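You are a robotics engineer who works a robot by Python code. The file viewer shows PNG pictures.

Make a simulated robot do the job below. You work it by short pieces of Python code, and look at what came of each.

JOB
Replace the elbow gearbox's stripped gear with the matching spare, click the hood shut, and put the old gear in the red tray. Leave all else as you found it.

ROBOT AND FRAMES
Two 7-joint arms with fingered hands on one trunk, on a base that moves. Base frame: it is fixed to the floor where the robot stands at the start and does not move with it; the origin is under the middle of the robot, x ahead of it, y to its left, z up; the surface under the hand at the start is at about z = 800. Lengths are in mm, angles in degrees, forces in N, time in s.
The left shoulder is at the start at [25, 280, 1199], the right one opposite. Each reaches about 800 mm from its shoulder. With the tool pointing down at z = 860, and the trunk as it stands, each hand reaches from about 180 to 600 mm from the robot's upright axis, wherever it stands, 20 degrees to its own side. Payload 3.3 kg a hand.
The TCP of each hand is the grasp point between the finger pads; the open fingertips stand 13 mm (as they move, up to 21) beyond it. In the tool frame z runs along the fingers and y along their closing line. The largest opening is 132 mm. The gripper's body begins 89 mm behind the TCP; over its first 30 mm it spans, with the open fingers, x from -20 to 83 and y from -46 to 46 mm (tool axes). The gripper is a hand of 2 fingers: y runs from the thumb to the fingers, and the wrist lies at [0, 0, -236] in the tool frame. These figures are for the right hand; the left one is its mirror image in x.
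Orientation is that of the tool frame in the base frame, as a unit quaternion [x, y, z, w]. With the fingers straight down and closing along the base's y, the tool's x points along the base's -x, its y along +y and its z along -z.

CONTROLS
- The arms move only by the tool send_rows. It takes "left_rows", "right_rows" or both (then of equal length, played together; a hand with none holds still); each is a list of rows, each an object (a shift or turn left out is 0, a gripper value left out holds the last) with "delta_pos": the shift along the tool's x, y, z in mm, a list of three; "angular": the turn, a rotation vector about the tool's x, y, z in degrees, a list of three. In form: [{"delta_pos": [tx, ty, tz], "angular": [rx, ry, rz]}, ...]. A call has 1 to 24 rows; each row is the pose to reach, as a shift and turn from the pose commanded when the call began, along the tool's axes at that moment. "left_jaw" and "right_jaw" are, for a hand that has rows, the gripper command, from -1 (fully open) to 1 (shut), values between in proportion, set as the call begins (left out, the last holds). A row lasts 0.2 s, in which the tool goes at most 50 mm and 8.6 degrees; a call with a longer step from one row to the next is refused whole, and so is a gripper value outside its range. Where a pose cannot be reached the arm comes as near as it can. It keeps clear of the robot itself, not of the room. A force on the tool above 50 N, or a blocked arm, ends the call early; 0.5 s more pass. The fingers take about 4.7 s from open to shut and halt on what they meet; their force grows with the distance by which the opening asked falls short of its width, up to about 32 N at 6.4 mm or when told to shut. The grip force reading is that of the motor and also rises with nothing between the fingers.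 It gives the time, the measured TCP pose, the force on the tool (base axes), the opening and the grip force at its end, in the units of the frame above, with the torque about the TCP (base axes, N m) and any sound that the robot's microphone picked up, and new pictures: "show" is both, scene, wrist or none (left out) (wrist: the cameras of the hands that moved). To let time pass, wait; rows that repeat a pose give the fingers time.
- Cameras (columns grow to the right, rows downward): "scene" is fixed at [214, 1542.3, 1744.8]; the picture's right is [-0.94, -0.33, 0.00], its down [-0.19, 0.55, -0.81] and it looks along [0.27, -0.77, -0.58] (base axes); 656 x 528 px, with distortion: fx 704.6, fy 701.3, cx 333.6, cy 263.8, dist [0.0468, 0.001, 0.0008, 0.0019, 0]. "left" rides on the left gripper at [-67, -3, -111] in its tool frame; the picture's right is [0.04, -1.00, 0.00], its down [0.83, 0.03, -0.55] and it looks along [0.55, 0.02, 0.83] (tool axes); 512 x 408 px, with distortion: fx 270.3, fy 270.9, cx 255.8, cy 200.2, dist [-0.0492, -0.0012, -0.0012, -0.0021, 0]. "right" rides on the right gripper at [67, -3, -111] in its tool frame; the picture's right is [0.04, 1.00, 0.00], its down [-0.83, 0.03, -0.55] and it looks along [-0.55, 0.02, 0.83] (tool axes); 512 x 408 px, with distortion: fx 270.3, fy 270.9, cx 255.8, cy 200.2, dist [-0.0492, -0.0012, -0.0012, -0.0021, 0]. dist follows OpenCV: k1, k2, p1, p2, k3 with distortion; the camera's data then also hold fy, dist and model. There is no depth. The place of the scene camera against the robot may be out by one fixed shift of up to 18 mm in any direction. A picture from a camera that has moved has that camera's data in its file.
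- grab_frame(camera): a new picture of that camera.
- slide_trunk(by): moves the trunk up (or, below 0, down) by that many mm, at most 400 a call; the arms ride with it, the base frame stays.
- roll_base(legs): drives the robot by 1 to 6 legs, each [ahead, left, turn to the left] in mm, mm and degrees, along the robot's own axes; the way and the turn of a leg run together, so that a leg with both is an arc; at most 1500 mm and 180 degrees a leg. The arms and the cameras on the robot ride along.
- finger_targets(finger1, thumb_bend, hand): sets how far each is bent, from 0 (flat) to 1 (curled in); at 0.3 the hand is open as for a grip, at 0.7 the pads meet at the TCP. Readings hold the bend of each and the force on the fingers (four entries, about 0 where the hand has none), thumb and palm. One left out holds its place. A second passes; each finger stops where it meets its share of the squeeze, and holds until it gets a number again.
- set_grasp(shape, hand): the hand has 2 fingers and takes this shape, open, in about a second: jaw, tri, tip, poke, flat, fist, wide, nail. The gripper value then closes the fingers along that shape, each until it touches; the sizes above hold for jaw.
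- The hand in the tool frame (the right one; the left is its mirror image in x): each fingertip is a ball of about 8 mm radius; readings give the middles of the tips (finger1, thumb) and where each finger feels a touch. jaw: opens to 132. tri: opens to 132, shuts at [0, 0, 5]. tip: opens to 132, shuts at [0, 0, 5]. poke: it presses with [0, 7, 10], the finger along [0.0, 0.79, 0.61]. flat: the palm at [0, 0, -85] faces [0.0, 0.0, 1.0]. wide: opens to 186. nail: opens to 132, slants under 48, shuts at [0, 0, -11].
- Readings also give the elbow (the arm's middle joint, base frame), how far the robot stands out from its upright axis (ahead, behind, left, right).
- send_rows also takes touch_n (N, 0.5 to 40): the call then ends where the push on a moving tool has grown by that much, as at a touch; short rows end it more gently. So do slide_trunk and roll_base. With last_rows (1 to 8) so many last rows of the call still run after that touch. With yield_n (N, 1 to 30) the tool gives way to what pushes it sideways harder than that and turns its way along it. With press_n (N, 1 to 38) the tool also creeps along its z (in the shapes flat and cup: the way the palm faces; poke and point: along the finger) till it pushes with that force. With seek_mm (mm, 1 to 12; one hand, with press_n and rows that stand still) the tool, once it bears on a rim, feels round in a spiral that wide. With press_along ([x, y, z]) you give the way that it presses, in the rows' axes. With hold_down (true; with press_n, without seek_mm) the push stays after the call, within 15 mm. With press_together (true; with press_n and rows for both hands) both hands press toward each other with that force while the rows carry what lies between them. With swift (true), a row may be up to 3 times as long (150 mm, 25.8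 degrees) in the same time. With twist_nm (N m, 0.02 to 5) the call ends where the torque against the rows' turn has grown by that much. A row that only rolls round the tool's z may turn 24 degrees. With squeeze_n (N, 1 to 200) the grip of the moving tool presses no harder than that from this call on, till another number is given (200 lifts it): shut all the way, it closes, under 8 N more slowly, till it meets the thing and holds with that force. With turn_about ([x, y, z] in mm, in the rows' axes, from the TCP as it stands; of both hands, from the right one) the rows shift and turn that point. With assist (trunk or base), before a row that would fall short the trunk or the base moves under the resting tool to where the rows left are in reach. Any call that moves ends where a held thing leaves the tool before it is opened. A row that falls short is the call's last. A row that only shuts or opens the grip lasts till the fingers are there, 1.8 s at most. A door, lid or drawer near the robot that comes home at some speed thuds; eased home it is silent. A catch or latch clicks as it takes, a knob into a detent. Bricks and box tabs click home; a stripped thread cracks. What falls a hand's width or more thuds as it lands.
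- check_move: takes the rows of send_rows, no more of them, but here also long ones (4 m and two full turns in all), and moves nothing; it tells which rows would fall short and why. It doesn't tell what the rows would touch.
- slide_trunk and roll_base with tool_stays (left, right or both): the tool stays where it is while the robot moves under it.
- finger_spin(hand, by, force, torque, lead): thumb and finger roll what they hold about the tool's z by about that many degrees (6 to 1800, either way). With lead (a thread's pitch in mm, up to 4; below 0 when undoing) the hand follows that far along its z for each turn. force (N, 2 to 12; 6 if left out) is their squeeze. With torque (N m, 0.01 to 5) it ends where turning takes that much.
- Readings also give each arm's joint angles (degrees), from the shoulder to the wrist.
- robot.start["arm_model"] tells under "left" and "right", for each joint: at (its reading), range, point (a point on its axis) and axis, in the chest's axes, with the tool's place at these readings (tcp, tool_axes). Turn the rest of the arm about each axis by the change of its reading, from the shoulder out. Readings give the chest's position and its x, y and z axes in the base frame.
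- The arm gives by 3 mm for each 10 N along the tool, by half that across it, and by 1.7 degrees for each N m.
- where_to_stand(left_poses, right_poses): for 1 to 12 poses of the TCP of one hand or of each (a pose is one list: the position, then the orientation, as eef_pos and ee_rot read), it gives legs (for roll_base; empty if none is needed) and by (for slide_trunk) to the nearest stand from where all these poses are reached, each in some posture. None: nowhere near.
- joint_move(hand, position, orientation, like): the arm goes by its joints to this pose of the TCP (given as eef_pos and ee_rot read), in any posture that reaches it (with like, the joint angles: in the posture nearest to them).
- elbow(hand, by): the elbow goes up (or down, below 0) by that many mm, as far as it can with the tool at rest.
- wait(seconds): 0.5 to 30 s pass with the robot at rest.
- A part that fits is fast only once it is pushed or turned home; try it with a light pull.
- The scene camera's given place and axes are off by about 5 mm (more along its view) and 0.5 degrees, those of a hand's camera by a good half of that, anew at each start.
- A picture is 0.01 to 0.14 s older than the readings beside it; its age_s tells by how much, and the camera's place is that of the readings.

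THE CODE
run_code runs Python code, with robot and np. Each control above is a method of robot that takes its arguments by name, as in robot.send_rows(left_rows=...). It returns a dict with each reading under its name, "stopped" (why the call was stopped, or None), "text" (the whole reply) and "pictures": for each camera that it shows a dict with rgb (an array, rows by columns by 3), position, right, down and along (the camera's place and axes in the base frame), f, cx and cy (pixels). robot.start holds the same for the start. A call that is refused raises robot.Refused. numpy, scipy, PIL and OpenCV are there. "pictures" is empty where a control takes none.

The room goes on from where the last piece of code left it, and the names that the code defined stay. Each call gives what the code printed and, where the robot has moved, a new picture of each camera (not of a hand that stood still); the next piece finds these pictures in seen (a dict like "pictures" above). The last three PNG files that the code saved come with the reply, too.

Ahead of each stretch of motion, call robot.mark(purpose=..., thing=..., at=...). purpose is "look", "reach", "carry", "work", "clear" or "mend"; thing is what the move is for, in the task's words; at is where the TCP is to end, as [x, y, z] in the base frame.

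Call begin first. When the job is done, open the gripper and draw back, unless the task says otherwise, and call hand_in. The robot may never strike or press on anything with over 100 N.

Request:
begin()

```text
The code runs in /workdir/runs/start0.
time: 0.0
left_eef_pos: [278.3, 57.0, 1015.5]
left_ee_rot: [0.0, 1.0, 0.0, -0.001]
left_ft_force: [0.0, -0.3, 0.0]
left_moment: [0.03, -0.01, 0.03]
left_width: 131.8
left_grip_force: 0.1
left_shape: jaw
left_bend: [0.3, 0.3]
left_finger forces: [0.0, 0.0, 0.1, 0.1, 0.0, 0.0]
left_fingertips: [[-0.2, 73.4, 4.2], [0.0, -75.0, 5.2]]
left_joint angles: [136.5, 0.8, -108.9, 115.9, -53.0, 32.6, -61.6]
left_elbow: [235.5, 259.2, 1399.0]
right_eef_pos: [353.1, -207.6, 1005.4]
right_ee_rot: [0.0, 1.0, 0.0, -0.001]
right_ft_force: [-0.3, 1.2, 0.8]
right_moment: [0.0, 0.01, 0.02]
right_width: 132.1
right_grip_force: 0.1
right_shape: jaw
right_bend: [0.3, 0.3]
right_finger forces: [0.0, 0.0, 0.0, 0.0, 0.0, 0.0]
right_fingertips: [[-0.1, 73.8, 4.8], [0.1, -74.8, 3.5]]
right_joint angles: [127.6, 26.9, -112.9, 115.1, -71.4, 26.5, 86.1]
right_elbow: [250.8, -387.2, 1350.8]
trunk travel left (down, up): [-481.0, 280.0]
robot x, y, heading: [-1.7, 0.8, -0.0]
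stands out: [393.0, 280.0, 339.0, 456.0]
chest position: [9.2, -0.5, 1198.8]
chest axes: [[0.9996, 0.0, -0.0278], [0.0, 1.0, 0.0008], [0.0278, -0.0008, 0.9996]]
at 0 s; pictures: scene, right, left
```

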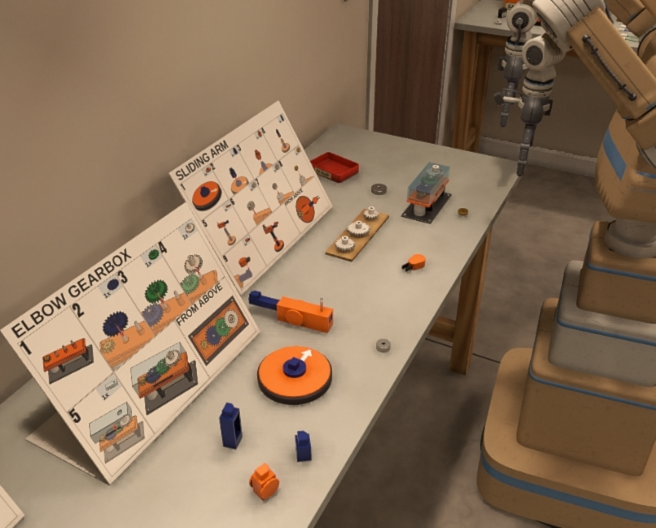

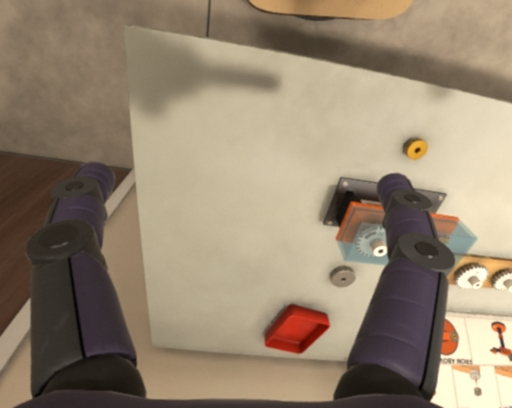

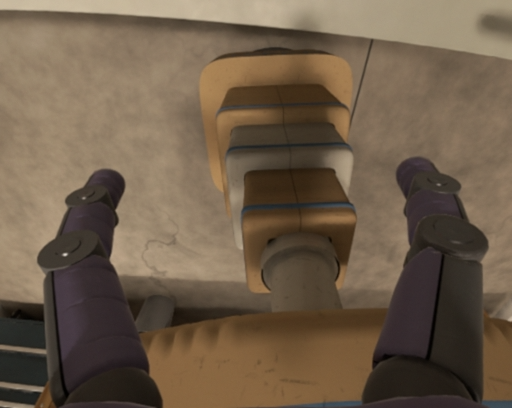

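```python
from PIL import Image
import cv2
S=robot.start
print(S.keys())
for k,v in S['pictures'].items():
    print(k,{a:(b if a!='rgb' else b.shape) for a,b in v.items()})
def crop(p,box,s,name):
    im=Image.fromarray(p['rgb']).crop(box)
    im=im.resize((int(im.width*s),int(im.height*s)),Image.LANCZOS); im.save(name)
P=S['pictures']
crop(P['scene'],(300,130,490,290),6,'a.png')
crop(P['scene'],(0,195,270,490),4,'b.png')
crop(P['right'],(300,130,512,330),5,'c.png')
print(S['arm_model'])
```

```text
dict_keys(['stopped', 'text', 'time', 'left_eef_pos', 'left_ee_rot', 'left_ft_force', 'left_moment', 'left_width', 'left_grip_force', 'left_shape', 'left_bend', 'left_finger forces', 'left_fingertips', 'left_joint angles', 'left_elbow', 'right_eef_pos', 'right_ee_rot', 'right_ft_force', 'right_moment', 'right_width', 'right_grip_force', 'right_shape', 'right_bend', 'right_finger forces', 'right_fingertips', 'right_joint angles', 'right_elbow', 'trunk travel left (down, up)', 'robot x, y, heading', 'stands out', 'chest position', 'chest axes', 'pictures', 'arm_model'])
scene {'position': array([ 214. , 1542.3, 1744.8]), 'right': array([-0.943 , -0.3328,  0.    ]), 'down': array([-0.1944,  0.5507, -0.8117]), 'along': array([ 0.2702, -0.7655, -0.584 ]), 'f': 704.6, 'cx': 333.6, 'cy': 263.8, 'fy': 701.3, 'dist': array([0.0468, 0.001 , 0.0008, 0.0019, 0.    ]), 'model': 'radial', 'age_s': 0.137, 'rgb': (528, 656, 3)}
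right {'position': array([ 287.7, -209.7, 1116.4]), 'right': array([-3.990e-02,  9.992e-01,  7.000e-04]), 'down': array([0.8328, 0.0328, 0.5526]), 'along': array([ 0.5521,  0.0225, -0.8334]), 'f': 270.3, 'cx': 255.8, 'cy': 200.2, 'fy': 270.9, 'dist': array([-0.0492, -0.0012, -0.0012, -0.0021,  0.    ]), 'model': 'radial', 'age_s': 0.136, 'rgb': (408, 512, 3)}
left {'position': array([ 344.2,   55.5, 1127.5]), 'right': array([-4.060e-02, -9.992e-01,  3.000e-04]), 'down': array([-0.8322,  0.034 ,  0.5534]), 'along': array([-0.553 ,  0.0223, -0.8329]), 'f': 270.3, 'cx': 255.8, 'cy': 200.2, 'fy': 270.9, 'dist': array([-0.0492, -0.0012, -0.0012, -0.0021,  0.    ]), 'model': 'radial', 'age_s': 0.127, 'rgb': (408, 512, 3)}
{'left': {'at': [136.46, 0.79, -108.92, 115.85, -53.04, 32.65, -61.6], 'range': [[-66.0, 170.0], [-23.0, 147.0], [-147.0, 147.0], [2.0, 144.0], [-84.0, 84.0], [-115.0, 115.0], [-172.0, 172.0]], 'point': [[15.8, 215.1, 0.7], [15.8, 281.2, 0.6], [75.8, 282.5, 64.2], [222.6, 258.6, 206.4], [227.5, 77.4, 121.7], [262.8, 59.2, 63.1], [264.5, 59.2, 8.1]], 'axis': [[0.0, -1.0, 0.0008], [-0.7272, 0.0006, 0.6864], [-0.6863, -0.0143, -0.7271], [0.6849, 0.3236, -0.6528], [-0.7243, 0.3997, -0.5618], [0.4751, 0.8798, 0.0135], [-0.03, 0.0009, 0.9996]], 'slides': [False, False, False, False, False, False, False], 'tcp': [269.9, 59.0, -173.1], 'tool_axes': [[-0.9996, -0.0004, -0.03], [-0.0004, 1.0, -0.0009], [0.03, -0.0009, -0.9996]]}, 'right': {'at': [127.62, 26.85, -112.88, 115.06, -71.39, 26.52, 86.13], 'range': [[-66.0, 170.0], [-23.0, 147.0], [-147.0, 147.0], [2.0, 144.0], [-84.0, 84.0], [-115.0, 115.0], [-172.0, 172.0]], 'point': [[15.8, -213.2, 1.1], [15.8, -279.2, 1.1], [77.4, -318.7, 48.9], [237.1, -387.4, 159.0], [304.6, -203.8, 117.1], [338.0, -206.0, 54.7], [339.7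, -206.0, -0.2]], 'axis': [[0.0, -1.0, 0.0008], [0.6132, -0.0007, -0.79], [0.7048, -0.4513, 0.5474], [-0.4262, 0.3475, 0.8352], [0.8787, -0.0606, 0.4736], [0.0679, 0.9977, 0.0016], [0.0306, -0.0005, -0.9995]], 'slides': [False, False, False, False, False, False, False], 'tcp': [345.3, -206.1, -181.5], 'tool_axes': [[-0.9995, 0.0004, -0.0306], [0.0004, 1.0, -0.0005], [0.0306, -0.0005, -0.9995]]}}
at 0 s; pictures: a.png, b.png, c.png
```

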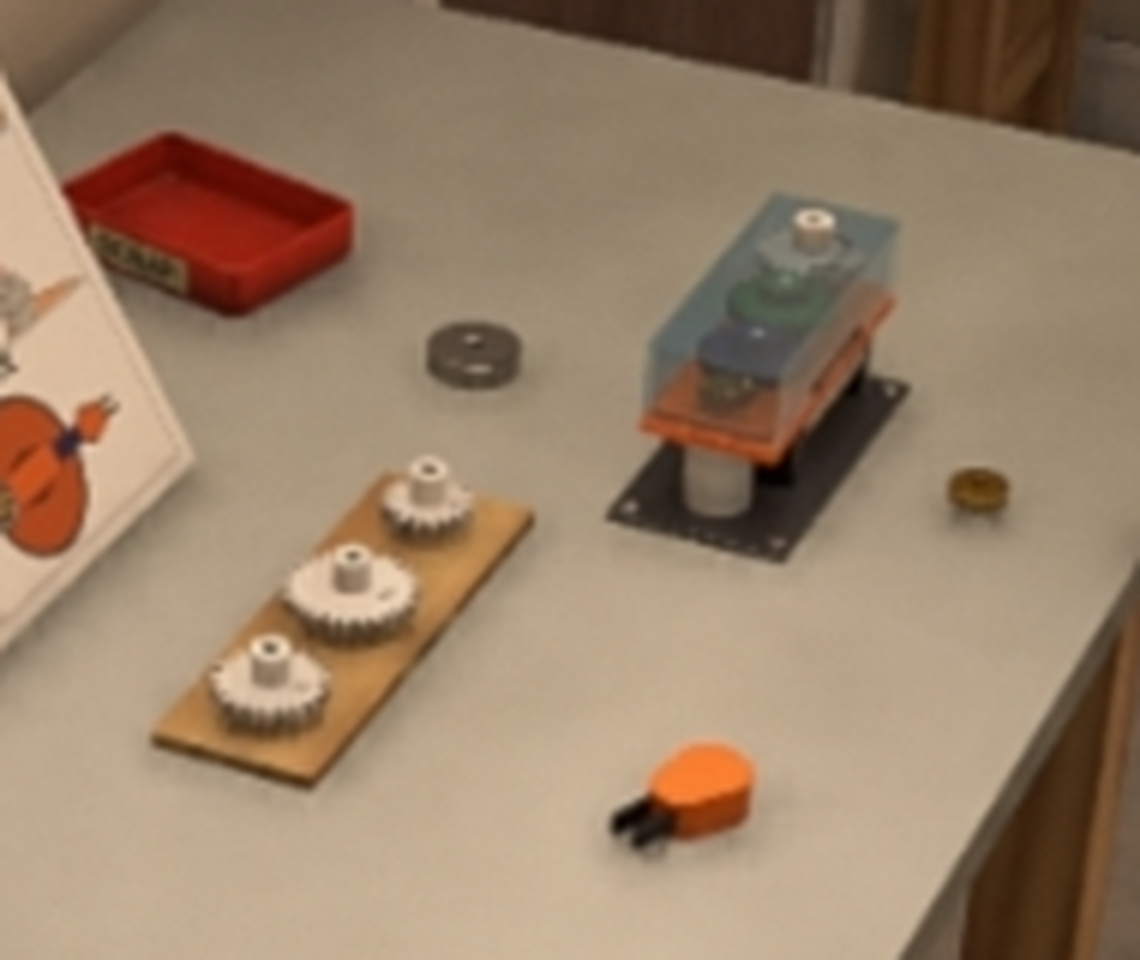

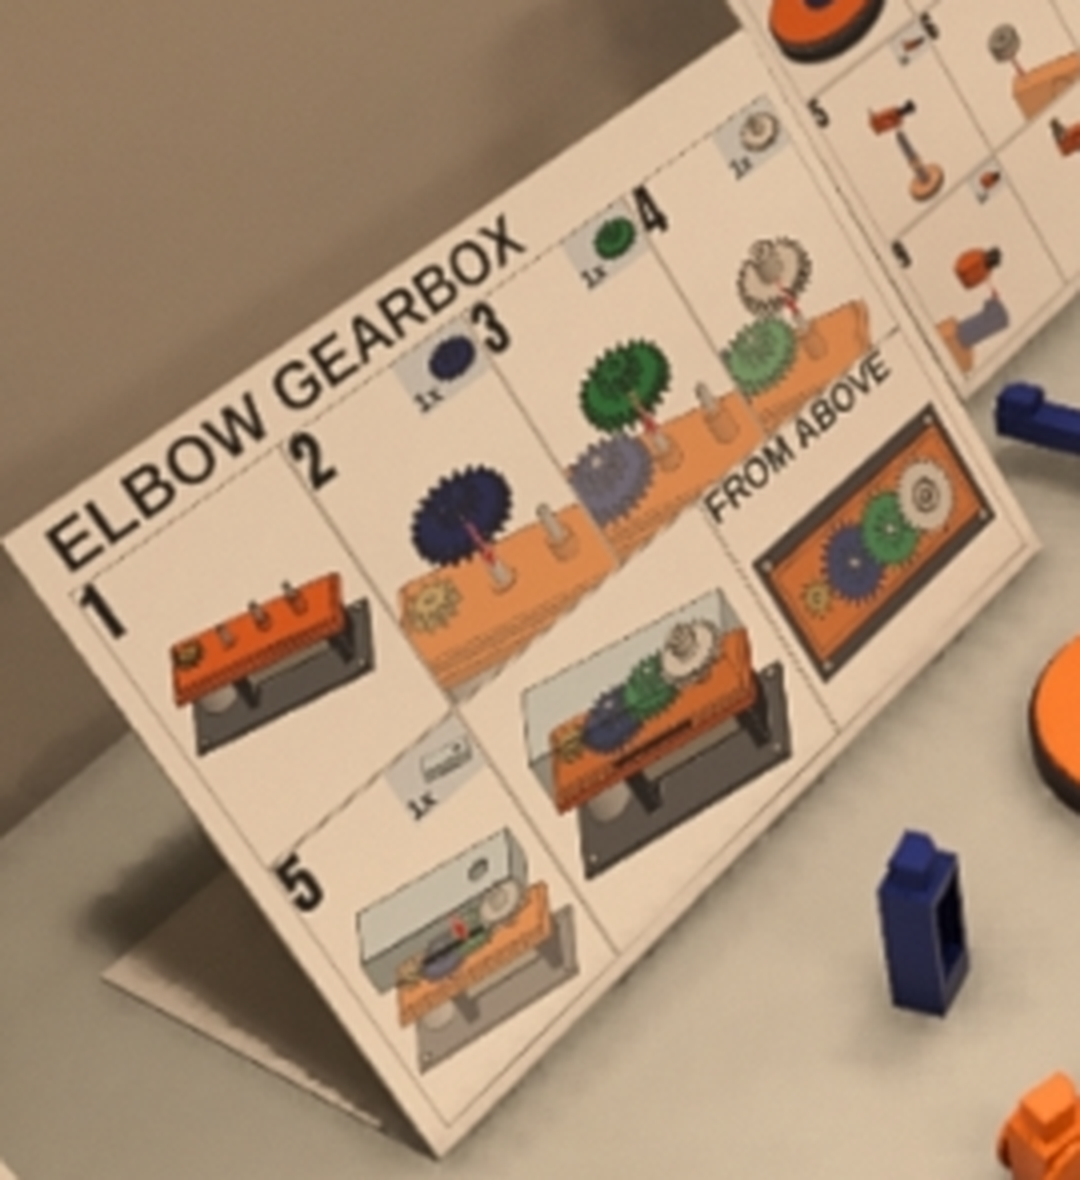

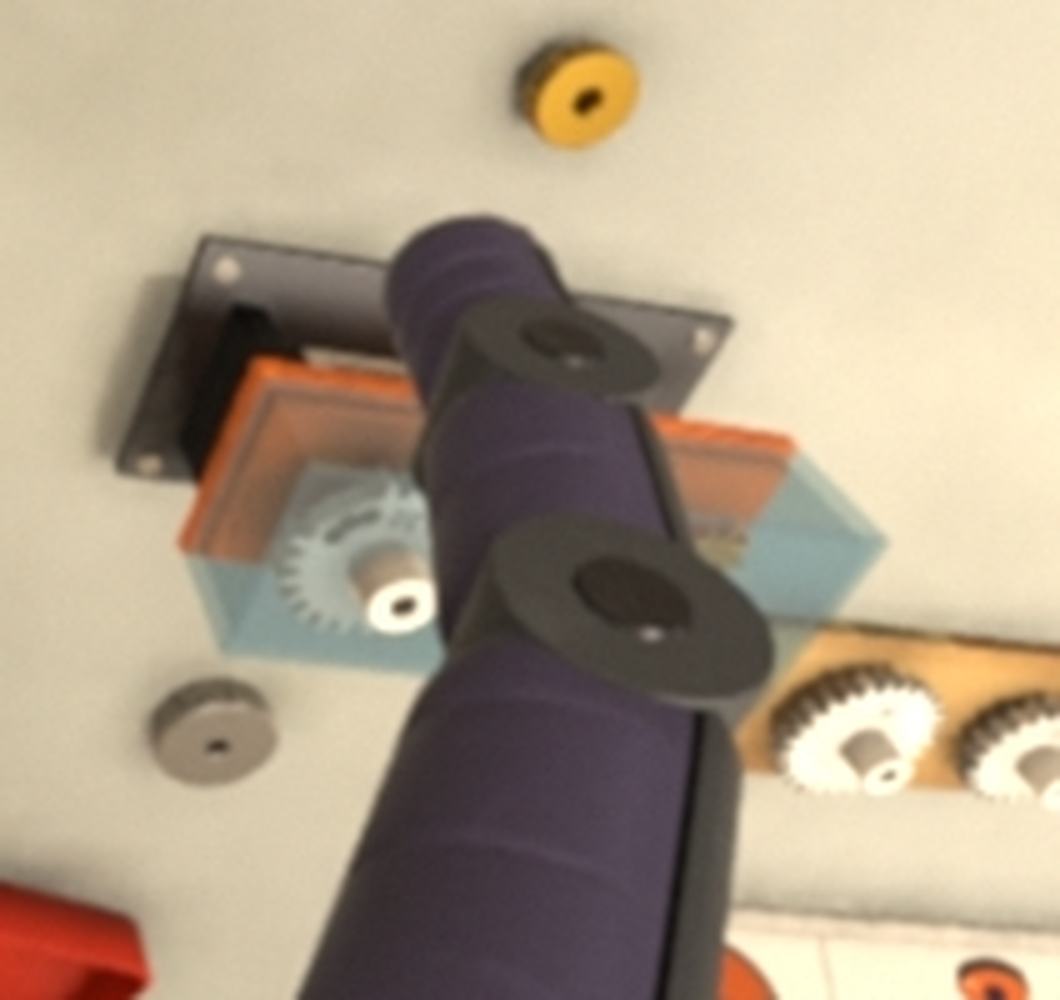

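```python
from scipy.spatial.transform import Rotation as Rot
np.set_printoptions(precision=1,suppress=True,linewidth=150)
def K(p): return np.array([[p['f'],0,p['cx']],[0,p.get('fy',p['f']),p['cy']],[0,0,1.]])
def Rc(p): return np.array([p['right'],p['down'],p['along']]).T
def ray(p,uv):
    n=cv2.undistortPoints(np.array([[uv]],float),K(p),np.array(p['dist'],float))[0,0]
    d=Rc(p)@np.array([n[0],n[1],1]); return np.array(p['position'],float),d/np.linalg.norm(d)
def onz(p,uv,z):
    o,d=ray(p,uv); return o+d*(z-o[2])/d[2]
def proj(p,X):
    X=np.atleast_2d(np.array(X,float)); c=(X-p['position'])@np.linalg.inv(Rc(p)).T
    return cv2.projectPoints(c,np.zeros(3),np.zeros(3),K(p),np.array(p['dist'],float))[0][:,0]
def tri(*obs):
    A=np.zeros((3,3));b=np.zeros(3);rs=[]
    for p,uv in obs:
        o,d=ray(p,uv);M=np.eye(3)-np.outer(d,d);A+=M;b+=M@o;rs.append((o,M))
    X=np.linalg.solve(A,b); return X,[round(float(np.linalg.norm(M@(X-o))),1) for o,M in rs]
sc=P['scene'];rt=P['right']
A=lambda u,v:(300+u/6-.5,130+v/6-.5)
C=lambda u,v:(300+u/5-.5,130+v/5-.5)
print('hub',tri((sc,A(814,217)),(rt,C(402,605))))
print('yellow',tri((sc,A(978,484)),(rt,C(587,99))))
print('grey',tri((sc,A(474,341)),(rt,C(217,745))))
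print('spare1 hub',tri((sc,A(429,467)),(rt,C(887,776))))
print('base corner near -y',tri((sc,A(911,386)),(rt,C(205,238))))
print('base corner near +y',tri((sc,A(785,560)),(rt,C(733,319))))
print('orange corner near -y',tri((sc,A(895,297)),(rt,C(256,360))))
print('orange corner near +y',tri((sc,A(775,452)),(rt,C(795,440))))
print('hood top near +y',tri((sc,A(779,378)),(rt,C(887,541))))
print('hood top far -y',tri((sc,A(777,193)),(rt,C(224,652))))
print('hood top near -y',tri((sc,A(902,219)),(rt,C(308,465))))
for n,uv in dict(t1=(127,26),t2=(511,104),t3=(151,346),tr1=(291,305),tr2=(328,315),tr3=(300,353),tr4=(265,346)).items(): print(n,onz(rt,uv,800),onz(rt,uv,820))
for n,uv in dict(b1=A(388,473),b2=A(534,513),b3=A(312,780),b4=A(153,738),orange=A(700,800),e1=(521,163),e2=(315,527),e3=(337,124),g=(383,346),sg=(333,206)).items(): print(n,onz(sc,uv,805))
for uv in [A(429,467),A(351,555),A(270,647)]: print(onz(sc,uv,835))
crop(P['right'],(240,285,350,370),8,'c.png')
crop(P['scene'],(395,155,460,228),14,'a.png')
crop(P['scene'],(75,335,215,475),8,'b.png')
```

```text
hub (array([502.1, -58.9, 895.6]), [3.8, 3.8])
yellow (array([411.5,  -6.2, 812.2]), [4.3, 4.3])
grey (array([646.1, -47.7, 814. ]), [3.9, 3.9])
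spare1 hub (array([607.5, 143.5, 862.4]), [7.4, 7.4])
base corner near -y (array([457.6, -90.9, 804.6]), [3.7, 3.7])
base corner near +y (array([477.1,  67. , 804. ]), [3.8, 3.8])
orange corner near -y (array([468. , -87.7, 848.2]), [4.4, 4.4])
orange corner near +y (array([486.3,  60.4, 849.8]), [4.4, 4.4])
hood top near +y (array([488. ,  62.1, 885.8]), [3.5, 3.5])
hood top far -y (array([526.1, -92.8, 886.9]), [3.0, 3.0])
hood top near -y (array([469.3, -87. , 886.6]), [3.8, 3.8])
t1 [ 293.  -338.6  800. ] [ 292.7 -330.5  820. ]
t2 [347.8  99.8 800. ] [344.   80.3 820. ]
t3 [ 901.8 -421.9  800. ] [ 863.  -408.5  820. ]
tr1 [ 734.9 -124.   800. ] [ 706.6 -129.5  820. ]
tr2 [766.  -45.9 800. ] [735.7 -56.3 820. ]
tr3 [917.5 -81.4 800. ] [877.7 -89.5 820. ]
tr4 [ 887.8 -164.6  800. ] [ 849.8 -167.4  820. ]
b1 [656.4  53.5 805. ]
b2 [588.7  64.2 805. ]
b3 [615.6 280.6 805. ]
b4 [682.9 274.3 805. ]
orange [472.2 244.  805. ]
e1 [ 311.7 -330.5  805. ]
e2 [450.2 957.6 805. ]
e3 [ 891.3 -408.2  805. ]
g [465.1 539.8 805. ]
sg [735.7  69.1 805. ]
[627.7  90.8 835. ]
[637.2 166.7 835. ]
[646.3 241.1 835. ]
at 0 s; pictures: c.png, a.png, b.png
```

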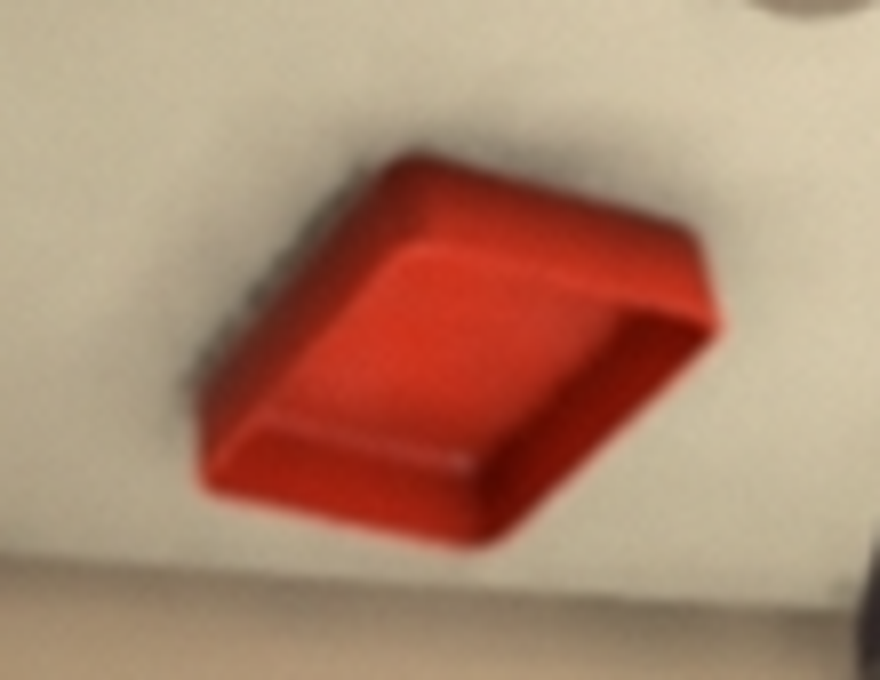

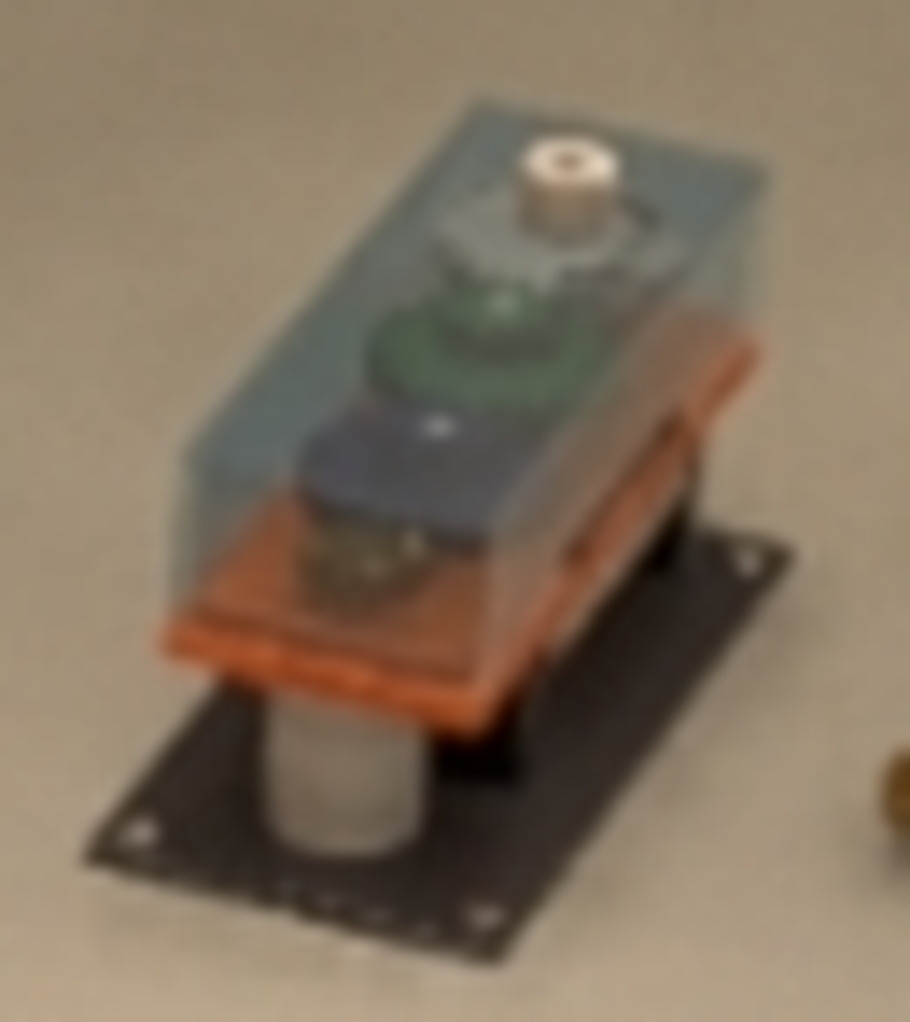

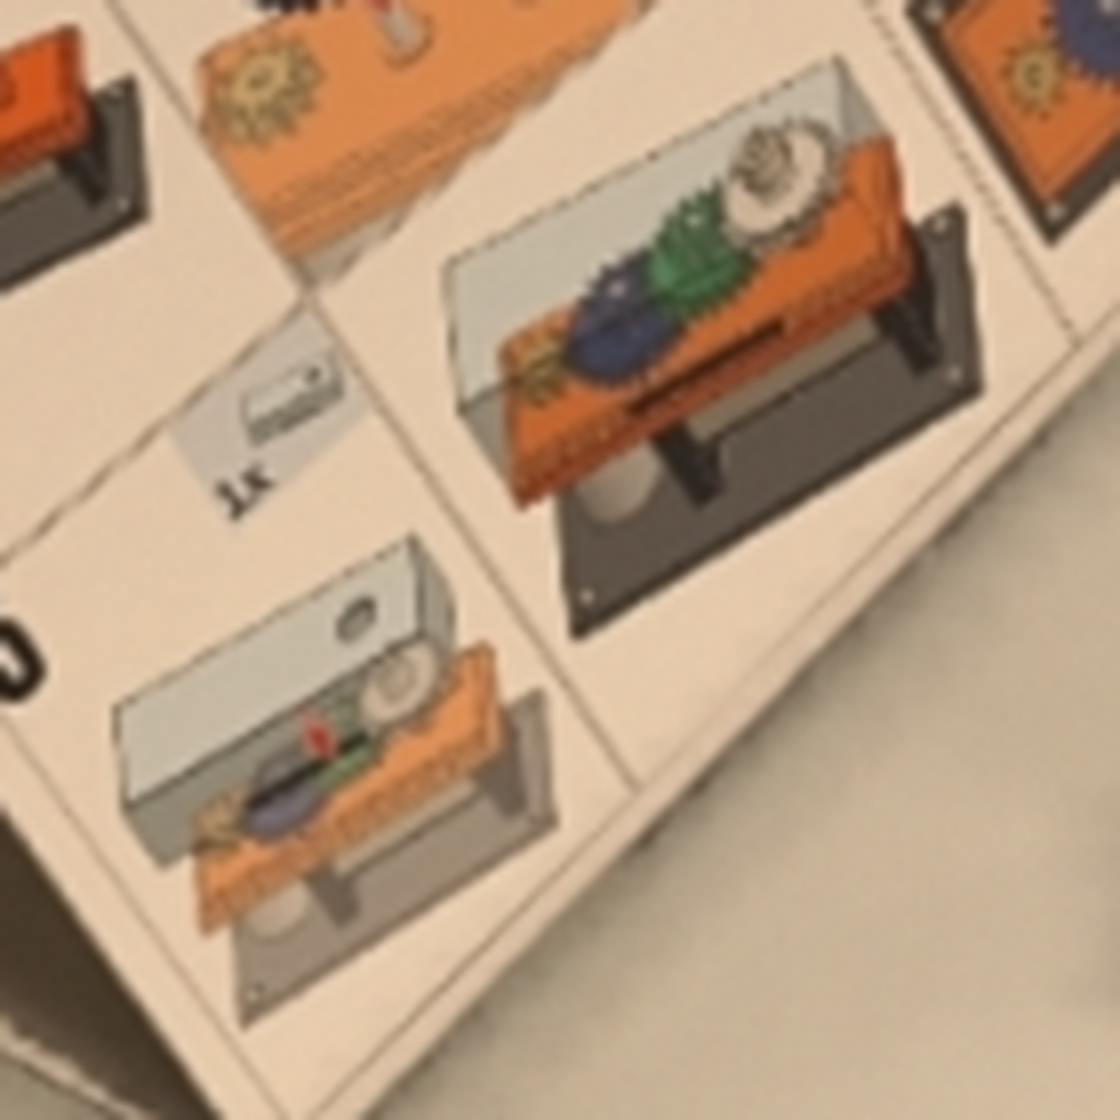

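```python
lf=P['left']
print('spare mid hub',tri((sc,A(351,555)),(rt,C(887,776))))
T=lambda u,v:(240+u/8-.5,285+v/8-.5)
for n,a,t in [('near-y',(172,131),(200,485)),('near+y',(235,280),(722,322)),('nearR',(355,205),(410,245))]:
    print(n,tri((sc,A(*a)),(rt,T(*t))))
print('leg foot',onz(sc,(461,373),0),onz(sc,(451,368),0),onz(sc,(470,372),0))
print('base top',[onz(lf,uv,z) for uv in [(205,62),(348,58),(276,53)] for z in (200,300)])
print('col1',tri((lf,(228,87)),(sc,(518,408))), tri((lf,(322,84)),(sc,(541,304))))
print('col2',tri((lf,(232,127)),(sc,(551,327))), tri((lf,(330,123)),(sc,(568,263))))
print('col3',tri((lf,(245,171)),(sc,(580,280))), tri((lf,(335,168)),(sc,(594,222))))
def Rtool(yaw,tilt=0,about='y'):
    # yaw about base z from the standard down pose; tilt about the tool's y
    R0=Rot.from_quat([0,1,0,0])
    return Rot.from_euler('z',yaw,degrees=True)*R0*Rot.from_euler(about,tilt,degrees=True)
def pose(p,R): return [float(x) for x in p]+[float(x) for x in R.as_quat()]
def wts(**k):
    r=robot.where_to_stand(**k); 
    return r['text'] if r else r
hood=pose((507,-16,872),Rtool(83))
print(wts(right_poses=[hood]))
print('L gear+spare',wts(left_poses=[pose((502,-59,890),Rtool(120)),pose((640,240,830),Rtool(150)),pose((625,90,830),Rtool(150))],right_poses=[hood]))
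print('L tray',wts(left_poses=[pose((770,-105,830),Rtool(140))]))
print('R tray',wts(right_poses=[pose((770,-105,830),Rtool(10))]))
print('R all',wts(right_poses=[pose((770,-105,830),Rtool(10)),pose((502,-59,890),Rtool(20)),pose((640,240,830),Rtool(40))],left_poses=[pose((507,-16,872),Rtool(83))]))
print('L all',wts(left_poses=[pose((770,-105,830),Rtool(140)),pose((502,-59,890),Rtool(140)),pose((640,240,830),Rtool(160))],right_poses=[hood]))
```

```text
spare mid hub (array([632.1, 175. , 837.6]), [3.7, 3.7])
near-y (array([ 834.2, -170.4,  829.1]), [2.4, 2.4])
near+y (array([760.8, -49.3, 825.7]), [1.1, 1.1])
nearR (array([ 729.1, -128.7,  828.4]), [2.5, 2.5])
leg foot [ 386.7 -276.5    0. ] [ 424.3 -289.3    0. ] [ 358.2 -291.9    0. ]
base top [array([248.5, 216.6, 200. ]), array([258.8, 199.3, 300. ]), array([ 244.3, -227.7,  200. ]), array([ 255.1, -197.2,  300. ]), array([264.6,  -3.9, 200. ]), array([273.2,   2.5, 300. ])]
col1 (array([190.2, 139.1, 321. ]), [3.8, 3.8]) (array([203.1, -89.5, 500.6]), [23.0, 23.0])
col2 (array([158.5, 109.3, 591. ]), [8.6, 8.6]) (array([161.8, -78.2, 653.9]), [26.2, 26.2])
col3 (array([121. ,  79.4, 722.3]), [12.5, 12.5]) (array([130.8, -62.3, 788.1]), [34.5, 34.5])
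legs: [[150.0, 0.0, 0.0]]
by: 0.0
L gear+spare legs: None
by: None
L tray legs: [[150.0, 0.0, 0.0], [0.0, 0.0, -60.0]]
by: 0.0
R tray legs: [[225.0, 75.0, 0.0], [0.0, 0.0, 15.0]]
by: -100.0
R all legs: None
by: None
L all legs: None
by: None
at 0 s; pictures: scene
```

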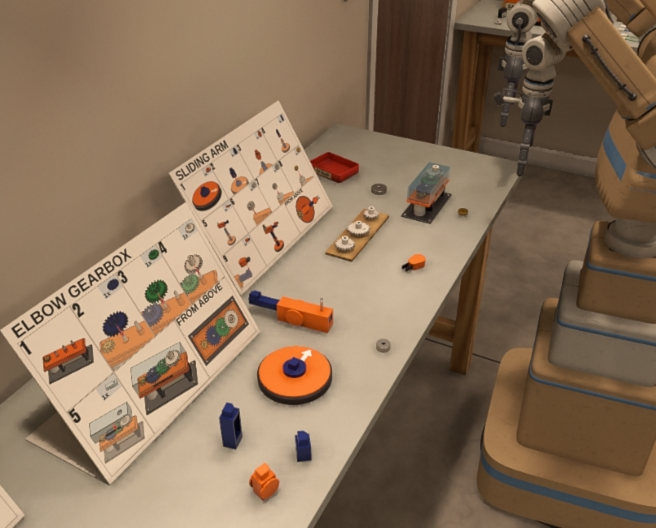

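```python
crop(P['scene'],(420,0,656,528),2.4,'a.png')
crop(P['left'],(170,0,400,340),3.5,'b.png')
AM=S['arm_model']
from scipy.optimize import least_squares
def fk(h,q,full=False):
    m=AM[h]; R=np.eye(3); t=np.zeros(3); pts=[]
    for i in range(7):
        a=np.array(m['axis'][i]);a=a/np.linalg.norm(a);p=np.array(m['point'][i])
        pts.append(R@p+t)
        Ri=Rot.from_rotvec(a*np.radians(q[i]-m['at'][i])).as_matrix()
        t=R@(p-Ri@p)+t; R=R@Ri
    pos=R@np.array(m['tcp'])+t; Rt=R@np.array(m['tool_axes']).T
    return (pos,Rt,pts) if full else (pos,Rt)
def chest(bx,by,hd,dz=0):
    Rz=Rot.from_euler('z',hd,degrees=True).as_matrix()
    return np.array([bx,by,0])+Rz@np.array([10.9,-1.3,1198.8+dz]), Rz@np.array(S['chest axes']).T
def ik(h,p,R,ch,q0=None):
    cp,cR=ch; pl=cR.T@(np.array(p)-cp); Rl=cR.T@R.as_matrix()
    rg=np.array(AM[h]['range']); q0=np.array(AM[h]['at'] if q0 is None else q0)
    def f(q):
        a,b=fk(h,q); return np.r_[a-pl,Rot.from_matrix(b@Rl.T).as_rotvec()*300,(q-q0)*0.01]
    s=least_squares(f,np.clip(q0,rg[:,0]+3.1,rg[:,1]-3.1),bounds=(rg[:,0]+3,rg[:,1]-3),max_nfev=60)
    return s.x,float(np.linalg.norm(s.fun[:6]))
ch=chest(-1.7,.8,0)
print(ch[0]+ch[1]@fk('right',S['right_joint angles'])[0])
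for st in [(160,0,-7,0),(160,0,-7,-100),(170,50,-7,-100)]:
    ch=chest(*st); print(st)
    for h,n,p,R in [('right','hood',(507,-16,872),Rtool(83)),('left','hood',(507,-16,872),Rtool(83)),
       ('left','gear',(502,-59,890),Rtool(120)),('left','gear',(502,-59,890),Rtool(170)),('left','sp3',(640,245,835),Rtool(170)),('left','sp1',(622,95,835),Rtool(170)),
       ('left','tray',(770,-105,840),Rtool(145,35)),
       ('right','gear',(502,-59,890),Rtool(20)),('right','sp3',(640,245,835),Rtool(40)),('right','sp1',(622,95,835),Rtool(40)),('right','sp3t',(640,245,835),Rtool(40,-30)),('right','tray',(770,-105,840),Rtool(15)),('right','trayt',(770,-105,840),Rtool(15,-30))]:
        q,e=ik(h,p,R,ch); print('  ',h,n,q,round(e,1),R.apply([0,0,1]).round(2))
```

```text
[ 349.2 -206.8 1007.4]
(160, 0, -7, 0)
   right hood [ 106.2  -20.  -117.7   76.4  -60.8   21.     8.4] 0.0 [ 0.  0. -1.]
   left hood [ 106.2   -8.9 -115.9   89.5  -61.9   14.9    8.8] 0.0 [ 0.  0. -1.]
   left gear [ 104.4  -16.  -109.6   77.9  -69.8   17.    41.8] 0.0 [ 0.  0. -1.]
   left gear [ 100.7  -15.3 -104.4   75.8  -75.8   12.8   88.6] 0.0 [ 0.  0. -1.]
   left sp3 [  97.6   30.7 -117.9   80.1  -66.4    9.4   47.1] 0.0 [ 0.  0. -1.]
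   left sp1 [  93.8    8.2 -111.5   70.6  -70.7    9.2   60.4] 0.0 [ 0.  0. -1.]
   left tray [  84.2  -20.  -132.8   26.1  -31.2   11.1   40.4] 7.2 [ 0.5 -0.3 -0.8]
   right gear [ 110.6  -11.1 -117.2   89.   -59.3   19.3   73.8] 0.0 [ 0.  0. -1.]
   right sp3 [ 76.2 -20.  -86.6  53.1 -61.1 -16.4  17.6] 203.5 [ 0.  0. -1.]
   right sp1 [ 83.8 -20.  -94.1  47.9 -70.4  -5.2  19.8] 102.6 [ 0.  0. -1.]
   right sp3t [ 58.5 -20.  -76.6  55.9 -37.1 -39.7 -11.9] 110.3 [ 0.4  0.3 -0.9]
   right tray [  90.7  -20.  -144.    23.2  -46.4   41.8   44.8] 91.6 [ 0.  0. -1.]
   right trayt [  88.9  -17.1 -144.    31.5  -29.8   18.7   54.2] 0.1 [ 0.5  0.1 -0.9]
(160, 0, -7, -100)
   right hood [ 127.   -19.1 -119.6   82.4  -51.4   38.3   16.1] 0.0 [ 0.  0. -1.]
   left hood [ 120.    -6.4 -109.1   92.1  -66.4   27.6    9.4] 0.0 [ 0.  0. -1.]
   left gear [ 118.4  -14.6 -103.5   78.4  -75.    29.7   40.8] 0.0 [ 0.  0. -1.]
   left gear [115.1 -14.5 -98.9  76.2 -81.   25.8  88. ] 0.0 [ 0.  0. -1.]
   left sp3 [ 112.6   31.3 -119.1   85.3  -73.8   19.4   49.2] 0.0 [ 0.  0. -1.]
   left sp1 [ 107.8    9.3 -110.7   76.4  -76.3   19.9   63.6] 0.0 [ 0.  0. -1.]
   left tray [  93.4  -18.2 -105.8   25.3  -51.     4.    21.9] 0.0 [ 0.5 -0.3 -0.8]
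   right gear [ 124.2   -8.6 -110.7   90.   -63.8   32.4   73.2] 0.0 [ 0.  0. -1.]
   right sp3 [ 97.6 -20.  -96.5  59.8 -59.8   5.9  36.3] 200.3 [ 0.  0. -1.]
   right sp1 [ 103.9  -20.  -104.2   56.4  -67.3   17.3   33.9] 99.0 [ 0.  0. -1.]
   right sp3t [ 80.1 -20.  -83.   60.8 -51.1 -26.5  15.9] 110.3 [ 0.4  0.3 -0.9]
   right tray [ 102.8  -20.  -144.    27.5  -50.2   50.2   45.7] 85.9 [ 0.  0. -1.]
   right trayt [ 104.3  -12.4 -133.8   44.6  -39.1   19.1   52.6] 0.0 [ 0.5  0.1 -0.9]
(170, 50, -7, -100)
   right hood [ 127.7   -9.2 -118.9   95.3  -51.6   32.7   16.4] 0.0 [ 0.  0. -1.]
   left hood [ 119.1  -16.5 -108.2   79.9  -68.4   30.6    8. ] 0.0 [ 0.  0. -1.]
   left gear [ 117.1  -20.  -101.1   71.8  -75.7   28.5   40.7] 17.6 [ 0.  0. -1.]
   left gear [ 117.1  -20.  -101.1   71.8  -75.7   28.5   90.7] 17.6 [ 0.  0. -1.]
   left sp3 [ 111.4   25.3 -116.1   86.6  -73.8   19.    56.9] 0.0 [ 0.  0. -1.]
   left sp1 [ 106.5    0.5 -108.8   69.2  -77.9   20.7   65.5] 0.0 [ 0.  0. -1.]
   left tray [ 74.  -20.  -37.8  28.5 -39.5 -52.5 -35.6] 13.7 [ 0.5 -0.3 -0.8]
   right gear [ 124.     1.6 -109.8  101.2  -65.1   28.4   73.2] 0.0 [ 0.  0. -1.]
   right sp3 [ 99.9 -20.  -98.4  59.3 -62.8   9.3  36.5] 164.2 [ 0.  0. -1.]
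   right sp1 [ 105.8  -20.  -108.    55.3  -69.2   22.2   32.3] 65.9 [ 0.  0. -1.]
   right sp3t [ 83.8 -20.  -84.1  60.6 -56.7 -24.   20.8] 71.7 [ 0.4  0.3 -0.9]
   right tray [ 102.5  -16.5 -144.    27.1  -54.2   50.7   38.8] 71.0 [ 0.  0. -1.]
   right trayt [ 107.8   -1.8 -132.4   58.6  -37.2   13.4   51.5] 0.0 [ 0.5  0.1 -0.9]
at 0 s; pictures: a.png, b.png
```

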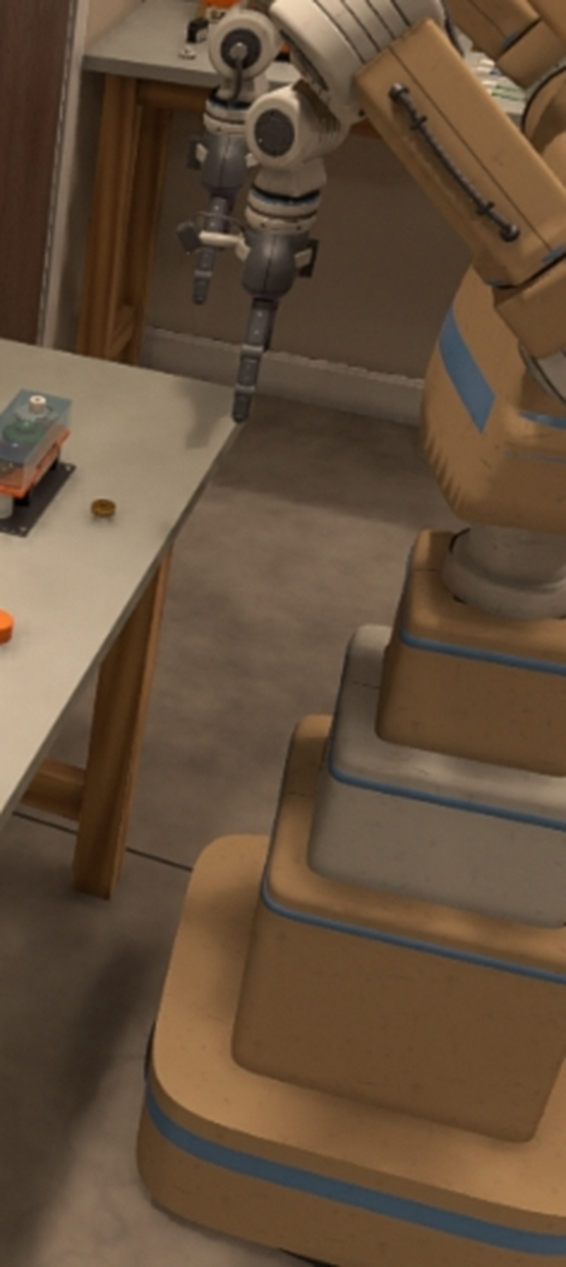

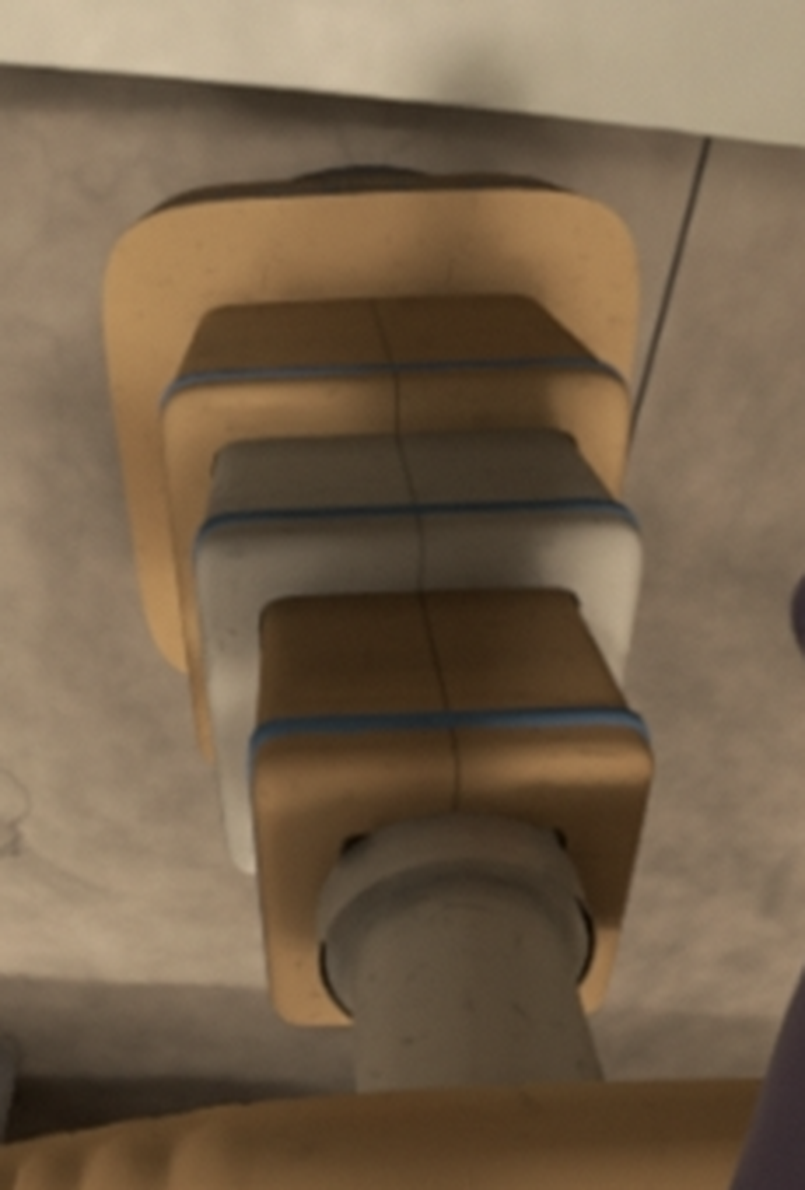

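```python
SA=lambda u,v:(420+u/2.4-.5,v/2.4-.5); LB=lambda u,v:(170+u/3.5-.5,v/3.5-.5)
print('col3',tri((lf,LB(256,738)),(sc,SA(404,637))))
print('col2',tri((lf,LB(202,530)),(sc,SA(333,772))))
print('col1',tri((lf,LB(170,390)),(sc,SA(268,900))))
print('base corner',tri((lf,LB(125,230)),(sc,SA(170,1110))))
for uv in [LB(0,65),LB(400,103),LB(800,146)]: print('edge',onz(lf,uv,800))
print('leg',[onz(sc,SA(*u),0) for u in [(74,890),(110,897),(122,868)]])
print('base R',[onz(lf,LB(*u),250) for u in [(105,290),(636,260),(620,215),(370,190)]])
def margin(h,q):
    rg=np.array(AM[h]['range']); return np.min(np.minimum(q-rg[:,0],rg[:,1]-q))
for st in [(170,0,-7,0),(170,15,-7,0),(170,0,0,0),(170,-20,0,0),(170,15,-7,-40)]:
    ch=chest(*st); print(st)
    for h,n,p,R in [('right','hood',(507,-16,872),Rtool(83)),('right','hoodup',(507,-16,960),Rtool(83)),
       ('left','gear',(502,-59,890),Rtool(150)),('left','gearup',(502,-59,960),Rtool(150)),('left','sp3',(642,250,835),Rtool(170)),('left','sp1',(622,95,835),Rtool(170)),('left','park',(605,15,830),Rtool(170)),
       ('right','park',(605,15,830),Rtool(30,-30)),('right','trayt',(785,-105,840),Rtool(15,-30)),('right','trayt',(785,-105,890),Rtool(15,-35))]:
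        q,e=ik(h,p,R,ch); print('  ',h,n,q,round(e,1),round(margin(h,q),1))
```

```text
col3 (array([100.5,  86.8, 783.1]), [2.8, 2.8])
col2 (array([135.2, 121.2, 628.5]), [3.1, 3.1])
col1 (array([170.2, 154.1, 466.6]), [2.7, 2.7])
base corner (array([232.7, 220.8, 176.8]), [4.0, 4.0])
edge [353.4 143.2 800. ]
edge [338.5  26.3 800. ]
edge [324.5 -97.1 800. ]
leg [array([ 424.1, -277. ,    0. ]), array([ 372.3, -280.3,    0. ]), array([ 367.1, -346.4,    0. ])]
base R [array([198.1, 232.5, 250. ]), array([ 206. , -227.9,  250. ]), array([ 241.9, -209.4,  250. ]), array([266.9,   1.6, 250. ])]
(170, 0, -7, 0)
   right hood [ 108.3  -20.  -119.1   80.4  -57.7   21.1   12.4] 0.0 3.0
   right hoodup [ 127.5  -19.3 -121.1   86.2  -47.3   36.4   20.2] 0.0 3.7
   left gear [ 102.4  -15.4 -106.    79.4  -73.2   13.9   72.4] 0.0 7.6
   left gearup [ 112.5  -14.4 -101.5   80.9  -76.5   22.8   73. ] 0.0 7.5
   left sp3 [  98.4   32.4 -118.7   83.5  -65.8    8.6   48.4] 0.0 18.2
   left sp1 [  94.3    9.3 -111.7   74.8  -70.2    8.3   63.4] 0.0 13.8
   left park [  91.3   -5.6 -109.4   61.   -72.8    9.2   65. ] 0.0 11.2
   right park [  98.5  -14.8 -126.9   83.7  -38.3  -15.9   62.2] 0.0 8.2
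   right trayt [  85.8  -19.2 -144.    23.2  -31.3   22.2   50.8] 0.0 3.0
   right trayt [  98.1   -9.8 -134.1   49.   -32.4    6.6   53. ] 0.0 12.9
(170, 15, -7, 0)
   right hood [ 114.4  -20.  -127.1   86.3  -45.7   24.2   18.7] 0.0 3.0
   right hoodup [ 127.   -16.3 -120.4   89.1  -48.7   34.5   19.1] 0.0 6.7
   left gear [ 101.8  -18.7 -105.9   74.   -74.1   14.7   70.4] 0.0 4.3
   left gearup [ 112.1  -17.8 -101.5   75.5  -77.5   23.6   70.8] 0.0 5.2
   left sp3 [  97.9   30.3 -117.9   82.9  -66.2    8.6   50.1] 0.0 17.8
   left sp1 [  93.8    6.4 -111.1   71.7  -70.9    8.7   63.3] 0.0 13.1
   left park [  90.7   -9.2 -109.5   55.7  -73.5   10.2   63.5] 0.0 10.5
   right park [  97.9  -11.2 -125.6   86.4  -38.9  -17.8   60.1] 0.0 11.8
   right trayt [  88.7  -15.4 -144.    31.   -29.1   19.5   52.7] 0.0 3.0
   right trayt [  97.9   -6.5 -131.5   51.2  -33.3    4.8   50. ] 0.0 15.5
(170, 0, 0, 0)
   right hood [ 113.3  -14.2 -124.9   92.   -48.9   19.9   23.9] 0.0 8.8
   right hoodup [ 125.4  -10.5 -117.8   94.7  -52.8   30.6   24.2] 0.0 12.5
   left gear [ 96.4 -20.  -97.8  70.2 -81.    7.4  60.6] 11.5 3.0
   left gearup [110.1 -20.  -98.   72.8 -79.9  20.7  63.7] 9.9 3.0
   left sp3 [  95.3   19.7 -115.8   68.5  -68.3   12.2   40.2] 0.0 15.7
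   left sp1 [  92.4   -3.3 -111.4   57.6  -72.1   12.2   52.6] 0.0 11.9
   left park [  92.4  -20.  -120.3   44.5  -68.1   22.    58.5] 0.7 3.0
   right park [  98.9   -7.3 -126.1   92.2  -41.7  -21.9   67.6] 0.0 15.7
   right trayt [  94.8   -3.1 -136.6   52.3  -32.6    5.5   55.2] 0.0 10.4
   right trayt [ 101.9    2.7 -131.8   66.   -34.4   -3.3   56.6] 0.0 15.2
(170, -20, 0, 0)
   right hood [ 113.7  -18.3 -125.7   87.8  -47.6   22.6   24.9] 0.0 4.7
   right hoodup [ 126.1  -14.7 -118.8   90.5  -50.9   33.1   25.2] 0.0 8.3
   left gear [ 102.4  -19.9 -106.3   74.4  -73.3   15.3   65.1] 0.0 3.1
   left gearup [ 112.7  -18.8 -101.6   75.9  -76.7   24.1   65.4] 0.0 4.2
   left sp3 [  95.6   22.4 -116.5   69.1  -67.9   12.4   38.2] 0.0 16.1
   left sp1 [  93.     0.8 -111.6   62.2  -71.4   11.3   53. ] 0.0 12.6
   left park [  90.4  -14.5 -111.5   47.9  -73.3   13.4   54.5] 0.0 8.5
   right park [  98.8  -11.3 -126.3   88.3  -42.   -19.9   68.9] 0.0 11.7
   right trayt [  94.    -7.  -137.9   48.4  -33.     7.4   57. ] 0.0 9.1
   right trayt [ 101.4   -1.  -132.2   62.9  -35.1   -2.1   58.3] 0.0 14.8
(170, 15, -7, -40)
   right hood [ 119.3  -17.7 -122.5   88.   -49.1   27.8   18.2] 0.0 5.3
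   right hoodup [ 132.4  -15.2 -118.3   88.4  -49.9   40.3   18.1] 0.0 7.8
   left gear [ 107.8  -18.1 -103.3   75.5  -75.9   19.7   71.2] 0.0 4.9
   left gearup [117.7 -17.7 -99.4  73.8 -80.1  29.   69. ] 0.0 3.9
   left sp3 [ 104.2   30.9 -118.5   86.1  -68.9   12.4   51.8] 0.0 15.1
   left sp1 [  99.6    7.2 -110.8   75.3  -72.9   12.8   65.6] 0.0 11.1
   left park [  96.7   -8.1 -108.7   60.3  -75.5   14.1   66.3] 0.0 8.5
   right park [ 104.2  -10.1 -122.6   90.5  -41.9  -14.7   63.5] 0.0 12.9
   right trayt [  96.   -12.8 -139.6   39.3  -32.6   18.1   52.6] 0.0 7.4
   right trayt [ 104.5   -6.1 -132.8   55.4  -33.9    7.9   53.8] 0.0 14.2
at 0 s; pictures: none, as the robot has not moved
```

```python
last={}
def rep(r,hands=('left','right')):
    global last; last=r
    print('t',r['time'],'stopped',r['stopped'],'base',r.get('robot x, y, heading'),'chest',r.get('chest position'))
    for h in hands:
        R=Rot.from_quat(r[h+'_ee_rot']); y=R.apply([0,1,0])
        print(' ',h,r[h+'_eef_pos'],'yaw %.1f'%np.degrees(np.arctan2(-y[0],y[1])),'z',[round(float(a),3) for a in R.apply([0,0,1])],'F',r[h+'_ft_force'],'M',r[h+'_moment'],'w',r[h+'_width'],'g',r[h+'_grip_force'],'q',r[h+'_joint angles'],'tips',r[h+'_fingertips'])
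    for k in r:
        if k not in S: print('  >>',k,r[k])
robot.mark(purpose='reach',thing='hood of the elbow gearbox',at=[505,-228,1005])
r=robot.roll_base(legs=[[172,14,-5]]); rep(r)
```

```text
t 2.3 stopped None base [174.8, 5.9, -5.0] chest [183.8, 5.2, 1198.8]
  left [457.6, 39.7, 1017.7] yaw -5.2 z [-0.002, 0.002, -1.0] F [0.0, 0.5, -0.2] M [-0.01, 0.01, 0.01] w 131.8 g 0.0 q [136.4, 0.7, -109.0, 115.7, -53.1, 32.8, -61.7] tips [[-0.2, 73.4, 4.2], [0.0, -75.0, 5.2]]
  right [507.9, -232.2, 1003.6] yaw -4.9 z [-0.004, 0.002, -1.0] F [0.7, 0.1, -0.7] M [0.02, 0.04, 0.0] w 132.1 g 0.0 q [127.5, 26.9, -112.9, 115.0, -71.4, 26.5, 86.0] tips [[-0.1, 73.8, 4.8], [0.1, -74.8, 3.5]]
at 2 s; pictures: scene, right, left
```

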